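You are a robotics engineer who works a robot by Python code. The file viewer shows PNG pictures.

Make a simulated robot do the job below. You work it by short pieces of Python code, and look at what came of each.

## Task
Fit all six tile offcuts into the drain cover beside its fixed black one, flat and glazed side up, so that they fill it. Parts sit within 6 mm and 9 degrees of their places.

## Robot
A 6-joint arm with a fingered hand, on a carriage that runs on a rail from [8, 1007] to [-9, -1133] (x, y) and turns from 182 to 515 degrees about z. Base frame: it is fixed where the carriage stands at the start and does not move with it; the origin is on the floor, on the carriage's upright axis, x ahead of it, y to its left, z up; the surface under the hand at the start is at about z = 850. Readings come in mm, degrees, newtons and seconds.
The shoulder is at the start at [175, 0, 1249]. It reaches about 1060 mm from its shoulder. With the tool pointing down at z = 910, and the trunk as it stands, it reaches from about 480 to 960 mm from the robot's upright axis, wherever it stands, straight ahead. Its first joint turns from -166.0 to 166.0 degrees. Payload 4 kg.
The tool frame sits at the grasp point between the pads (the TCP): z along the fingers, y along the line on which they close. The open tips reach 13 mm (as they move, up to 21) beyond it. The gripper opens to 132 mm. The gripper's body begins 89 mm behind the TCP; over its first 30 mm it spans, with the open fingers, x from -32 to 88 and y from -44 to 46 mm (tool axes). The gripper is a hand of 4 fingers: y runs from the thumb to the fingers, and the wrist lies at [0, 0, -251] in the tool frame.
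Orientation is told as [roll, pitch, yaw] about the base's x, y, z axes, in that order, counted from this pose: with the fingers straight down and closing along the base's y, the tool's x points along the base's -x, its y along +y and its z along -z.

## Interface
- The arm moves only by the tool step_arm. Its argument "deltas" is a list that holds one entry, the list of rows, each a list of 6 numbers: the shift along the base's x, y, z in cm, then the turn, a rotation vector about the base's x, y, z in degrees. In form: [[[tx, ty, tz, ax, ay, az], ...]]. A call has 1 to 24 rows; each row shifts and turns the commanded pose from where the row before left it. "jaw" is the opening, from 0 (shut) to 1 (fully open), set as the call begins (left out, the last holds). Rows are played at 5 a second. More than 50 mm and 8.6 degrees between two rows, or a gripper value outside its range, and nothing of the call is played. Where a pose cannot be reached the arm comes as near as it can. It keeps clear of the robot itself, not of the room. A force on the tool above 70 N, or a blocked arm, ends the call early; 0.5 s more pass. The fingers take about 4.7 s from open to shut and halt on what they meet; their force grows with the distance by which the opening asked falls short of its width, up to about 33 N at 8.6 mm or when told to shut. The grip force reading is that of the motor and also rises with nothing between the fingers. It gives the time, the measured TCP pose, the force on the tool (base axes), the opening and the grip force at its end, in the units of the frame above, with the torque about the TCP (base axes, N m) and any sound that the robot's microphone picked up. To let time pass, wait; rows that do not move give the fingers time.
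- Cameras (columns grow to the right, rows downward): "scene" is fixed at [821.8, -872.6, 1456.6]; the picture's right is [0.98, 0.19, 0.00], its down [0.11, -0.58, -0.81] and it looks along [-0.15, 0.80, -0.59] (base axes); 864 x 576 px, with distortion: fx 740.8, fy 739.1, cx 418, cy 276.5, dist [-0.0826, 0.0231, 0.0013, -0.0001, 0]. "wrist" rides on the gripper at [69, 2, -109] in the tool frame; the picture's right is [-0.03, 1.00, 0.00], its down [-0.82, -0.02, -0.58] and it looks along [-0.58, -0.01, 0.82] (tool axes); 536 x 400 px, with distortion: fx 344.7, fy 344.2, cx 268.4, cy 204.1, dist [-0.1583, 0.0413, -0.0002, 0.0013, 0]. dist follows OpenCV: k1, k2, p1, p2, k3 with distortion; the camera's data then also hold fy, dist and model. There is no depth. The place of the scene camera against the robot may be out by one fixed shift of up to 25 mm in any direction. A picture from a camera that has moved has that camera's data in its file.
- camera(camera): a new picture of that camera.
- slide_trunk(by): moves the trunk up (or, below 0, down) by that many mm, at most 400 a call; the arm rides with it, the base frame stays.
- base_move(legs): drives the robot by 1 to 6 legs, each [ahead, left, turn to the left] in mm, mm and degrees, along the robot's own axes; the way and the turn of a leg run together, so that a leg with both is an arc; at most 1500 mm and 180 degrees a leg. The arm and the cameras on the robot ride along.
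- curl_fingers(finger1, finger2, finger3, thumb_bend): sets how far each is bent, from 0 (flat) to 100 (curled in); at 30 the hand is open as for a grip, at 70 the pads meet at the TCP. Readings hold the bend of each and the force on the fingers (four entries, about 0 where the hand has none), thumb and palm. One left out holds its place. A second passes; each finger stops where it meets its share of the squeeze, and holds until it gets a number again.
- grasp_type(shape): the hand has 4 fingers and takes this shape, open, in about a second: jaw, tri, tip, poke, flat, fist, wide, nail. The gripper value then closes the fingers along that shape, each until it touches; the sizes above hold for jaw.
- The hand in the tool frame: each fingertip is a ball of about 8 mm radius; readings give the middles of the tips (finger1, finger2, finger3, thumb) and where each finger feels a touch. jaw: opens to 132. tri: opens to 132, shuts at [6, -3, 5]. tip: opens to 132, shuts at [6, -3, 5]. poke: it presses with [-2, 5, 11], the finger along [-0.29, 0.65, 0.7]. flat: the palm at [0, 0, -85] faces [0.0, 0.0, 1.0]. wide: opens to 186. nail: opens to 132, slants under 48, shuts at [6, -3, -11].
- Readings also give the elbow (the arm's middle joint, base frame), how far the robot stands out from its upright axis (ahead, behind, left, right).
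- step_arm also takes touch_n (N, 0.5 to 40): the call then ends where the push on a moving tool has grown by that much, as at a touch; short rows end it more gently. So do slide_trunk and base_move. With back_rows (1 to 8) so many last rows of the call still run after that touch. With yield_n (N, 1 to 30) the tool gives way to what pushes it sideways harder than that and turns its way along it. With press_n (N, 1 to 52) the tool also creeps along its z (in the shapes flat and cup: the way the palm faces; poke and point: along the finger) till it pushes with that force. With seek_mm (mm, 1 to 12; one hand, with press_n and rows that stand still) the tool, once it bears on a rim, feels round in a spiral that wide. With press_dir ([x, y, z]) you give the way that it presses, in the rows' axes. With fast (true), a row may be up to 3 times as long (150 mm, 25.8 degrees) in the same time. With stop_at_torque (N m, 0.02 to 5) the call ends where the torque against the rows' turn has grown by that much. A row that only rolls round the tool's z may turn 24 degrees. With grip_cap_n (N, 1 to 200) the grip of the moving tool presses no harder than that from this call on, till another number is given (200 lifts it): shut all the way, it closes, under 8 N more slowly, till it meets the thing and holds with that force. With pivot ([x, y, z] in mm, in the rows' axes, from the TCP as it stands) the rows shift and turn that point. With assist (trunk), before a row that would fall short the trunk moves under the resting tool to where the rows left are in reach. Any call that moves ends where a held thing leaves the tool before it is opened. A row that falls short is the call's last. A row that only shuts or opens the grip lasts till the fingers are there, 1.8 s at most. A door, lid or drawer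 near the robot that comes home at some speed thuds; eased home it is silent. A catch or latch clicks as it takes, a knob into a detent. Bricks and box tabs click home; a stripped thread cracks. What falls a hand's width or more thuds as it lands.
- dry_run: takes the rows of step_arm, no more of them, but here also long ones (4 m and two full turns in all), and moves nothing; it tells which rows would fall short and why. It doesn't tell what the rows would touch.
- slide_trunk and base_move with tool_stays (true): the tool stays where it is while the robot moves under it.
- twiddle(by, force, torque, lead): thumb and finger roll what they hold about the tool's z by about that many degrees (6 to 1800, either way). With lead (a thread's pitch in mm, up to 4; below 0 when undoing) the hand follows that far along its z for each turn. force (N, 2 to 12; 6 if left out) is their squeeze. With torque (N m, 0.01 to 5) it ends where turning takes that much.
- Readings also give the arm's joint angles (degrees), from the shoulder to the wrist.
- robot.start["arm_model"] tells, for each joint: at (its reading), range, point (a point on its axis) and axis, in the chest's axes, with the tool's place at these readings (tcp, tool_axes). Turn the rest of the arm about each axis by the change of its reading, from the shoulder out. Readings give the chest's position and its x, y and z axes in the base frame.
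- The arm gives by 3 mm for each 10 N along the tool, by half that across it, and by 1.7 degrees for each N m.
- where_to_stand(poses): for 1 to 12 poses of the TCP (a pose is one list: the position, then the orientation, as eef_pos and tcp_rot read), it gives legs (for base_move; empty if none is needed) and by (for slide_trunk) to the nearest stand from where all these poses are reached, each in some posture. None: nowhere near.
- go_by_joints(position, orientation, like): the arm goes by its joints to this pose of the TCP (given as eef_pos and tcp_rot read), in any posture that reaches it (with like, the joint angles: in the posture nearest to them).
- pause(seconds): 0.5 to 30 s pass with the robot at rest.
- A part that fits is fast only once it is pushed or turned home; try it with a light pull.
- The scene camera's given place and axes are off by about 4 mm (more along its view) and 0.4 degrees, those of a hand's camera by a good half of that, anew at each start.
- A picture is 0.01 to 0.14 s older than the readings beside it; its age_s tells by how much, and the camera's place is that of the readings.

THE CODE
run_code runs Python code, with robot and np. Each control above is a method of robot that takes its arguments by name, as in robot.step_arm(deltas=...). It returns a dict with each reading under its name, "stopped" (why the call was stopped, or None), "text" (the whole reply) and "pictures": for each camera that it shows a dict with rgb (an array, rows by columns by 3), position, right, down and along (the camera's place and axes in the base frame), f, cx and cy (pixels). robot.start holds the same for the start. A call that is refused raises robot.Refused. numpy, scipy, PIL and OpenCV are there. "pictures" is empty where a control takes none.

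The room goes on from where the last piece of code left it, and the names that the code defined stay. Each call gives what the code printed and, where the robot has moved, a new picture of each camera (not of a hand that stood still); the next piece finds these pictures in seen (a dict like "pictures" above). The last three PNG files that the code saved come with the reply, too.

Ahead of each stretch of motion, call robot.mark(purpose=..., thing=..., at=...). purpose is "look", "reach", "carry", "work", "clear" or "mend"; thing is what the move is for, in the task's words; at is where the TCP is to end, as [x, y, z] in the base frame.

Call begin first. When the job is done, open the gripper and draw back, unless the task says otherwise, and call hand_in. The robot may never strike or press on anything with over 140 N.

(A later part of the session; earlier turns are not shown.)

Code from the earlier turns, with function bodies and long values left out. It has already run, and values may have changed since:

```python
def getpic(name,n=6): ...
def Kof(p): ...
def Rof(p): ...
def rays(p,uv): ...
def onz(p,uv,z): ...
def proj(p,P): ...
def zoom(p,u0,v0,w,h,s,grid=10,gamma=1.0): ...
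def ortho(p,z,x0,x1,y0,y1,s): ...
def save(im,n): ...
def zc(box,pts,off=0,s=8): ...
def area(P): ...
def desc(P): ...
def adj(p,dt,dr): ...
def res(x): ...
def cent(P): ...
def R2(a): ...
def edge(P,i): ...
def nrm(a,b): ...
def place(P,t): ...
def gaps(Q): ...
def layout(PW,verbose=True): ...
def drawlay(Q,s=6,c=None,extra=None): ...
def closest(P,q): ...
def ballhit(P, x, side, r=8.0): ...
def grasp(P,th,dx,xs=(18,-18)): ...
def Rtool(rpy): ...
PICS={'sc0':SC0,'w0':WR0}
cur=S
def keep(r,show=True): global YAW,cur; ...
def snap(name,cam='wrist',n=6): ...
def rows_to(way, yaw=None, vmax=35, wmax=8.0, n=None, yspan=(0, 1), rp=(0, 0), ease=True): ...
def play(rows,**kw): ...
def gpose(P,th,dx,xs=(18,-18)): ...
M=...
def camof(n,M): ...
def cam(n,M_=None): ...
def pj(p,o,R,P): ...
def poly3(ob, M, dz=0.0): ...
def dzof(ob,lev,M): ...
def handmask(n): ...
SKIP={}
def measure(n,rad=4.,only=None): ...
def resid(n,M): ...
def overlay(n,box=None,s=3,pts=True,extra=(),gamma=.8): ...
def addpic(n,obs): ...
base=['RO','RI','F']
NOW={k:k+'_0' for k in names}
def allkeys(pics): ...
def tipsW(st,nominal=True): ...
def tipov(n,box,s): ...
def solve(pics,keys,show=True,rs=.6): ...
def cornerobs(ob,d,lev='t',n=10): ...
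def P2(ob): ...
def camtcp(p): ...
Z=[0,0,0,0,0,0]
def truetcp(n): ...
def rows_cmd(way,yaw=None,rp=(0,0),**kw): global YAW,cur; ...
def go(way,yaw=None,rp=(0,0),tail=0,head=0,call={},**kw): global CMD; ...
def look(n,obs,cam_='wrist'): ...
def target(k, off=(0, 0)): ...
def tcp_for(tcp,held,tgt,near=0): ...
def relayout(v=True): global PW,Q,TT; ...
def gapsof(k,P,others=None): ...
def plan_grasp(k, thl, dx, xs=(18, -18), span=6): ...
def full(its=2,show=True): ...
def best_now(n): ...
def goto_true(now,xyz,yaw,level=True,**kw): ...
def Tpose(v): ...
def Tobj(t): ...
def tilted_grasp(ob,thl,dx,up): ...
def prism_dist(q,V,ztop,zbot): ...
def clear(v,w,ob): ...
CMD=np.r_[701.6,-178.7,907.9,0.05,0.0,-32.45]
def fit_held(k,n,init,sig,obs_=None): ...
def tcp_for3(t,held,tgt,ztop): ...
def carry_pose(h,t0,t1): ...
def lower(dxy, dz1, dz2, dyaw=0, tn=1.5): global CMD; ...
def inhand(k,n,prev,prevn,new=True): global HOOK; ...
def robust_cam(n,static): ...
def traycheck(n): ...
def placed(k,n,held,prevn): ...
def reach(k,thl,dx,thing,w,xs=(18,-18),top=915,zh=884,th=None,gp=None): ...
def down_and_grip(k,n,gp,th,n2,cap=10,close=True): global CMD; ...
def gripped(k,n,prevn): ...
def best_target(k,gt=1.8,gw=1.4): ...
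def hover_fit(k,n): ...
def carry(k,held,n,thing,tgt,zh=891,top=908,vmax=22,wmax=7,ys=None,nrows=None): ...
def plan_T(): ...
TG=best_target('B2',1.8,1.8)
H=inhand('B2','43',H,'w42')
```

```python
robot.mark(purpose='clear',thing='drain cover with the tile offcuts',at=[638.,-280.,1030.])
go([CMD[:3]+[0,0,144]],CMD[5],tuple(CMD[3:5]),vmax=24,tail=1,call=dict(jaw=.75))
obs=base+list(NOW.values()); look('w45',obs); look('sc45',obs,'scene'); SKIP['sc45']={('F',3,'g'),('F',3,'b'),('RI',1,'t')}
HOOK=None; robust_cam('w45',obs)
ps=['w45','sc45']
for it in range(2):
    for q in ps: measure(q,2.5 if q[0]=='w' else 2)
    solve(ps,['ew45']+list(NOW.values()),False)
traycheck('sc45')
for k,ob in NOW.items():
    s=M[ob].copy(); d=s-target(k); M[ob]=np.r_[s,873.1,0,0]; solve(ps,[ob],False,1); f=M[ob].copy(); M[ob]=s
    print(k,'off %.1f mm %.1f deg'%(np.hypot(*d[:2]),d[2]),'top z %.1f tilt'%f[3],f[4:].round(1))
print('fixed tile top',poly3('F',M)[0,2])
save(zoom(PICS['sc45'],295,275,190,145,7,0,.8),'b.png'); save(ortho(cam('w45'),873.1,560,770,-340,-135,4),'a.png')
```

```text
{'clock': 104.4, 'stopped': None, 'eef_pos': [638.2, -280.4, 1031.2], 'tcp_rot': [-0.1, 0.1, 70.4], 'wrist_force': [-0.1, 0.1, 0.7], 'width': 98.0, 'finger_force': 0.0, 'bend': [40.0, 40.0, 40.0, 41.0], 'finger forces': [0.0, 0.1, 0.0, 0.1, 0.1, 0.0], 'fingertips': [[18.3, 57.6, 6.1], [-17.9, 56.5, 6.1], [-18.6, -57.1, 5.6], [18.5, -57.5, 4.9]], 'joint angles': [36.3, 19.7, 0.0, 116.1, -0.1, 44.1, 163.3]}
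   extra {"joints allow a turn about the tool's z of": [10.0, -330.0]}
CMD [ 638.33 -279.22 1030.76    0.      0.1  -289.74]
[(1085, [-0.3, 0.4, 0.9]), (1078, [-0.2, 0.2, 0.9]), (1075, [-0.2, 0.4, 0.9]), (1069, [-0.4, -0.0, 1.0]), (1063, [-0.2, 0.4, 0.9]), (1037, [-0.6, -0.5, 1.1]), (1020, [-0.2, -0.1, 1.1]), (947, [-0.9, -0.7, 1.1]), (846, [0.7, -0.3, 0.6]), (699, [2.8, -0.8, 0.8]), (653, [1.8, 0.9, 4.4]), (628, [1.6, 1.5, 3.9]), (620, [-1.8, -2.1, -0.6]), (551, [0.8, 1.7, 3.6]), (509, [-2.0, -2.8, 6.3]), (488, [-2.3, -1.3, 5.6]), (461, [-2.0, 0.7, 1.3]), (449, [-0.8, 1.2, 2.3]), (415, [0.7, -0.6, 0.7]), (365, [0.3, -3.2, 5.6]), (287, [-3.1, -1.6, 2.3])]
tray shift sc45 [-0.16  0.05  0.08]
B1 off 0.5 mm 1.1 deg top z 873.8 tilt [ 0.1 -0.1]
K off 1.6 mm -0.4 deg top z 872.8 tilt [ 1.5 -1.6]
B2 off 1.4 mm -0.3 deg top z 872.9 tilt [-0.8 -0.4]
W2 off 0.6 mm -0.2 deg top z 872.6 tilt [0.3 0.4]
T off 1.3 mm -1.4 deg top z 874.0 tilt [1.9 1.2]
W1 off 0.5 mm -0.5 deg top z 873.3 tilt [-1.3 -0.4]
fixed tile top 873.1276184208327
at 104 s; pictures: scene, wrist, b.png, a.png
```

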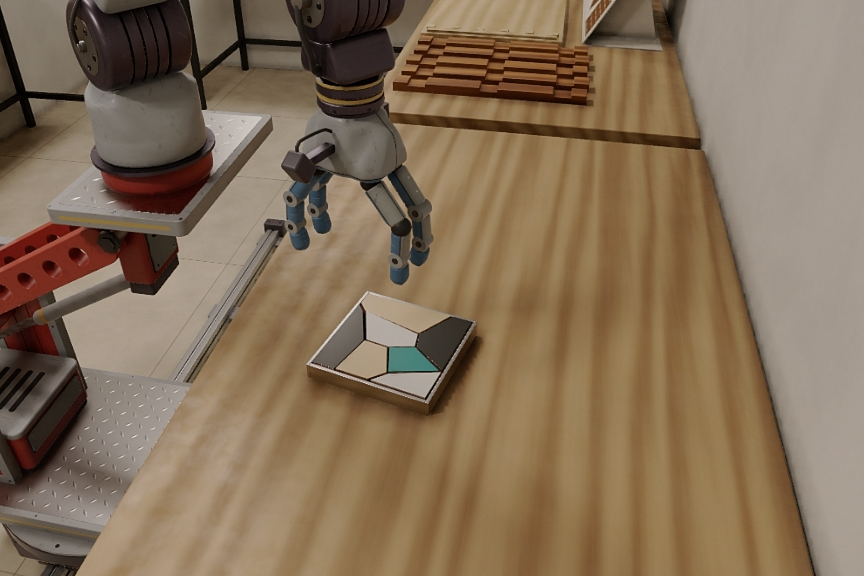

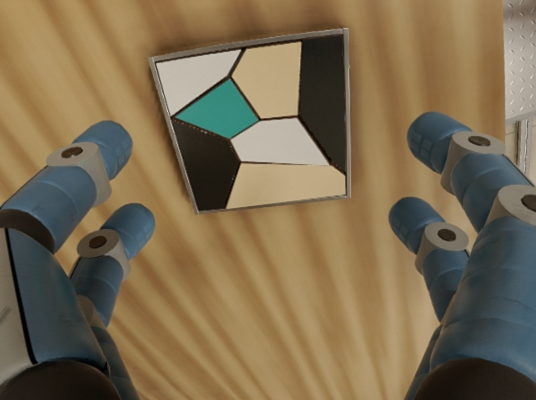

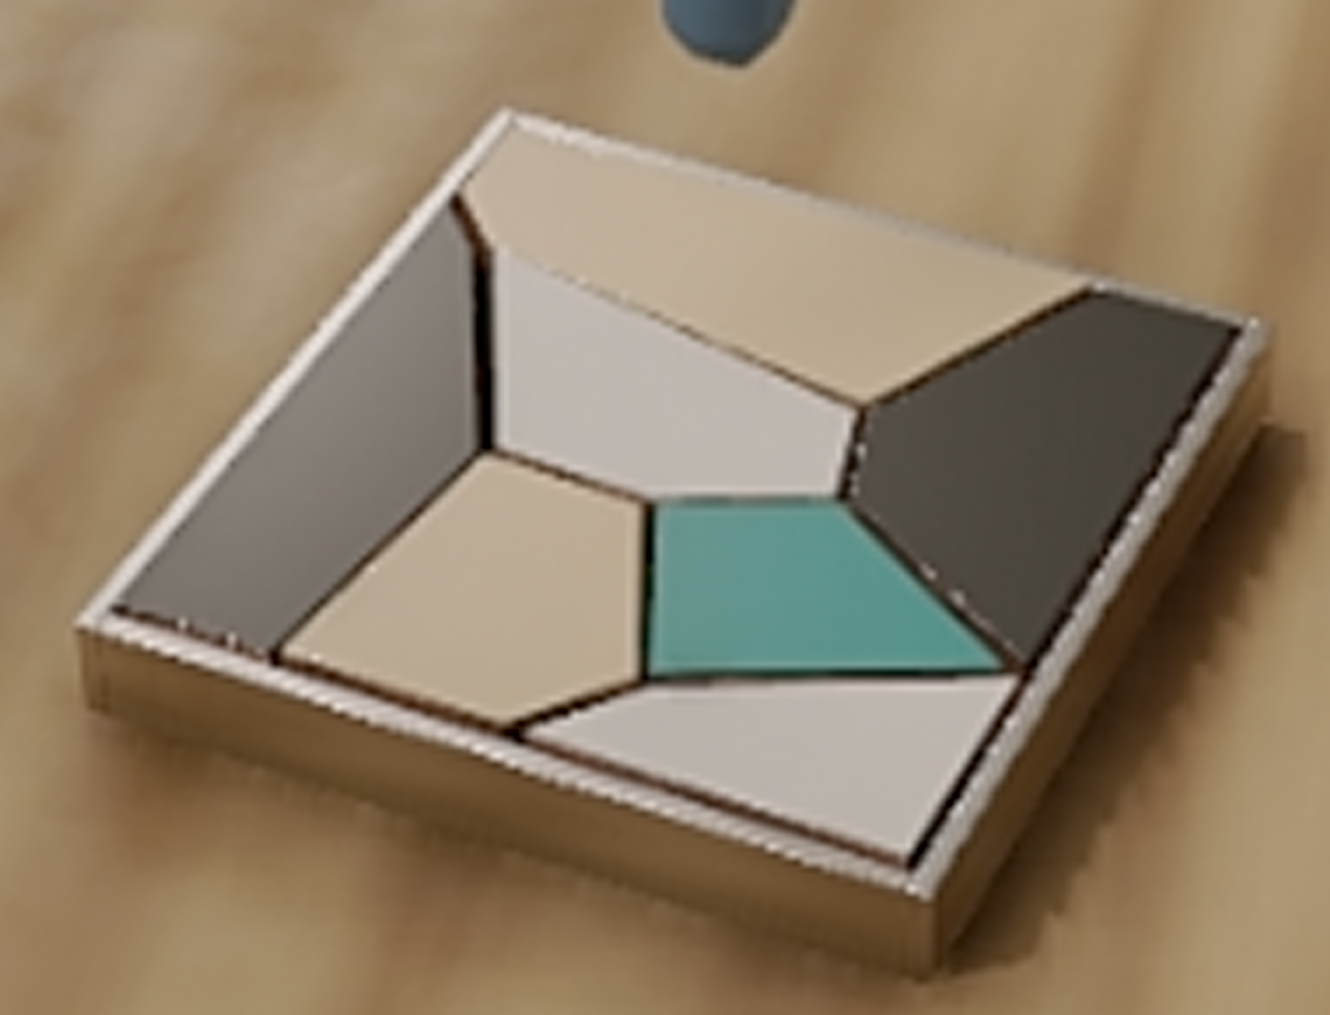

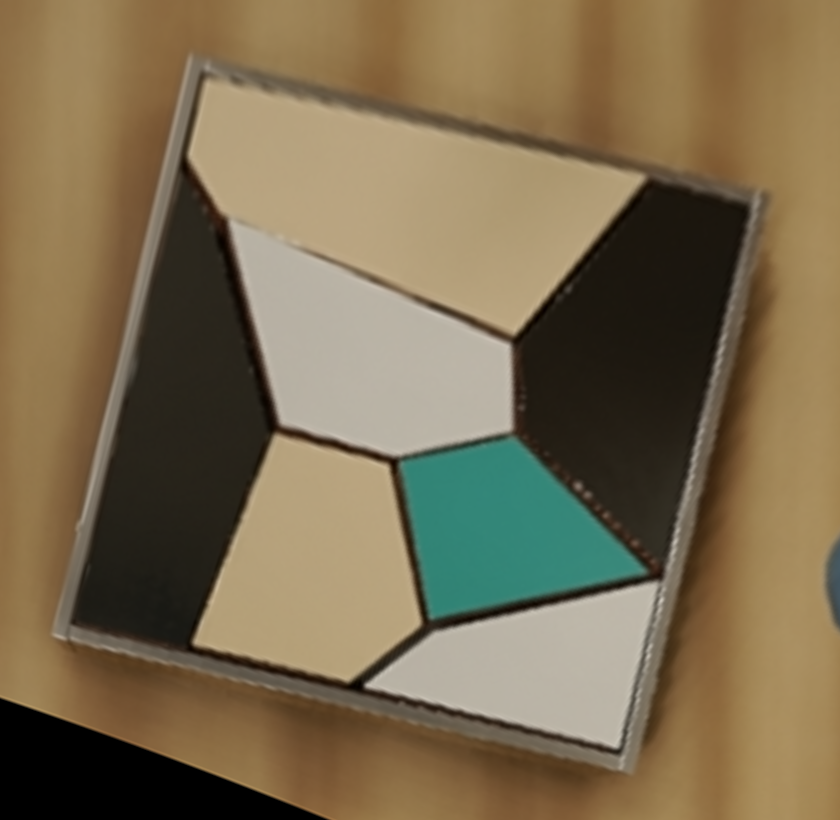

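Request:
hand_in()

```text
Handed in.
```

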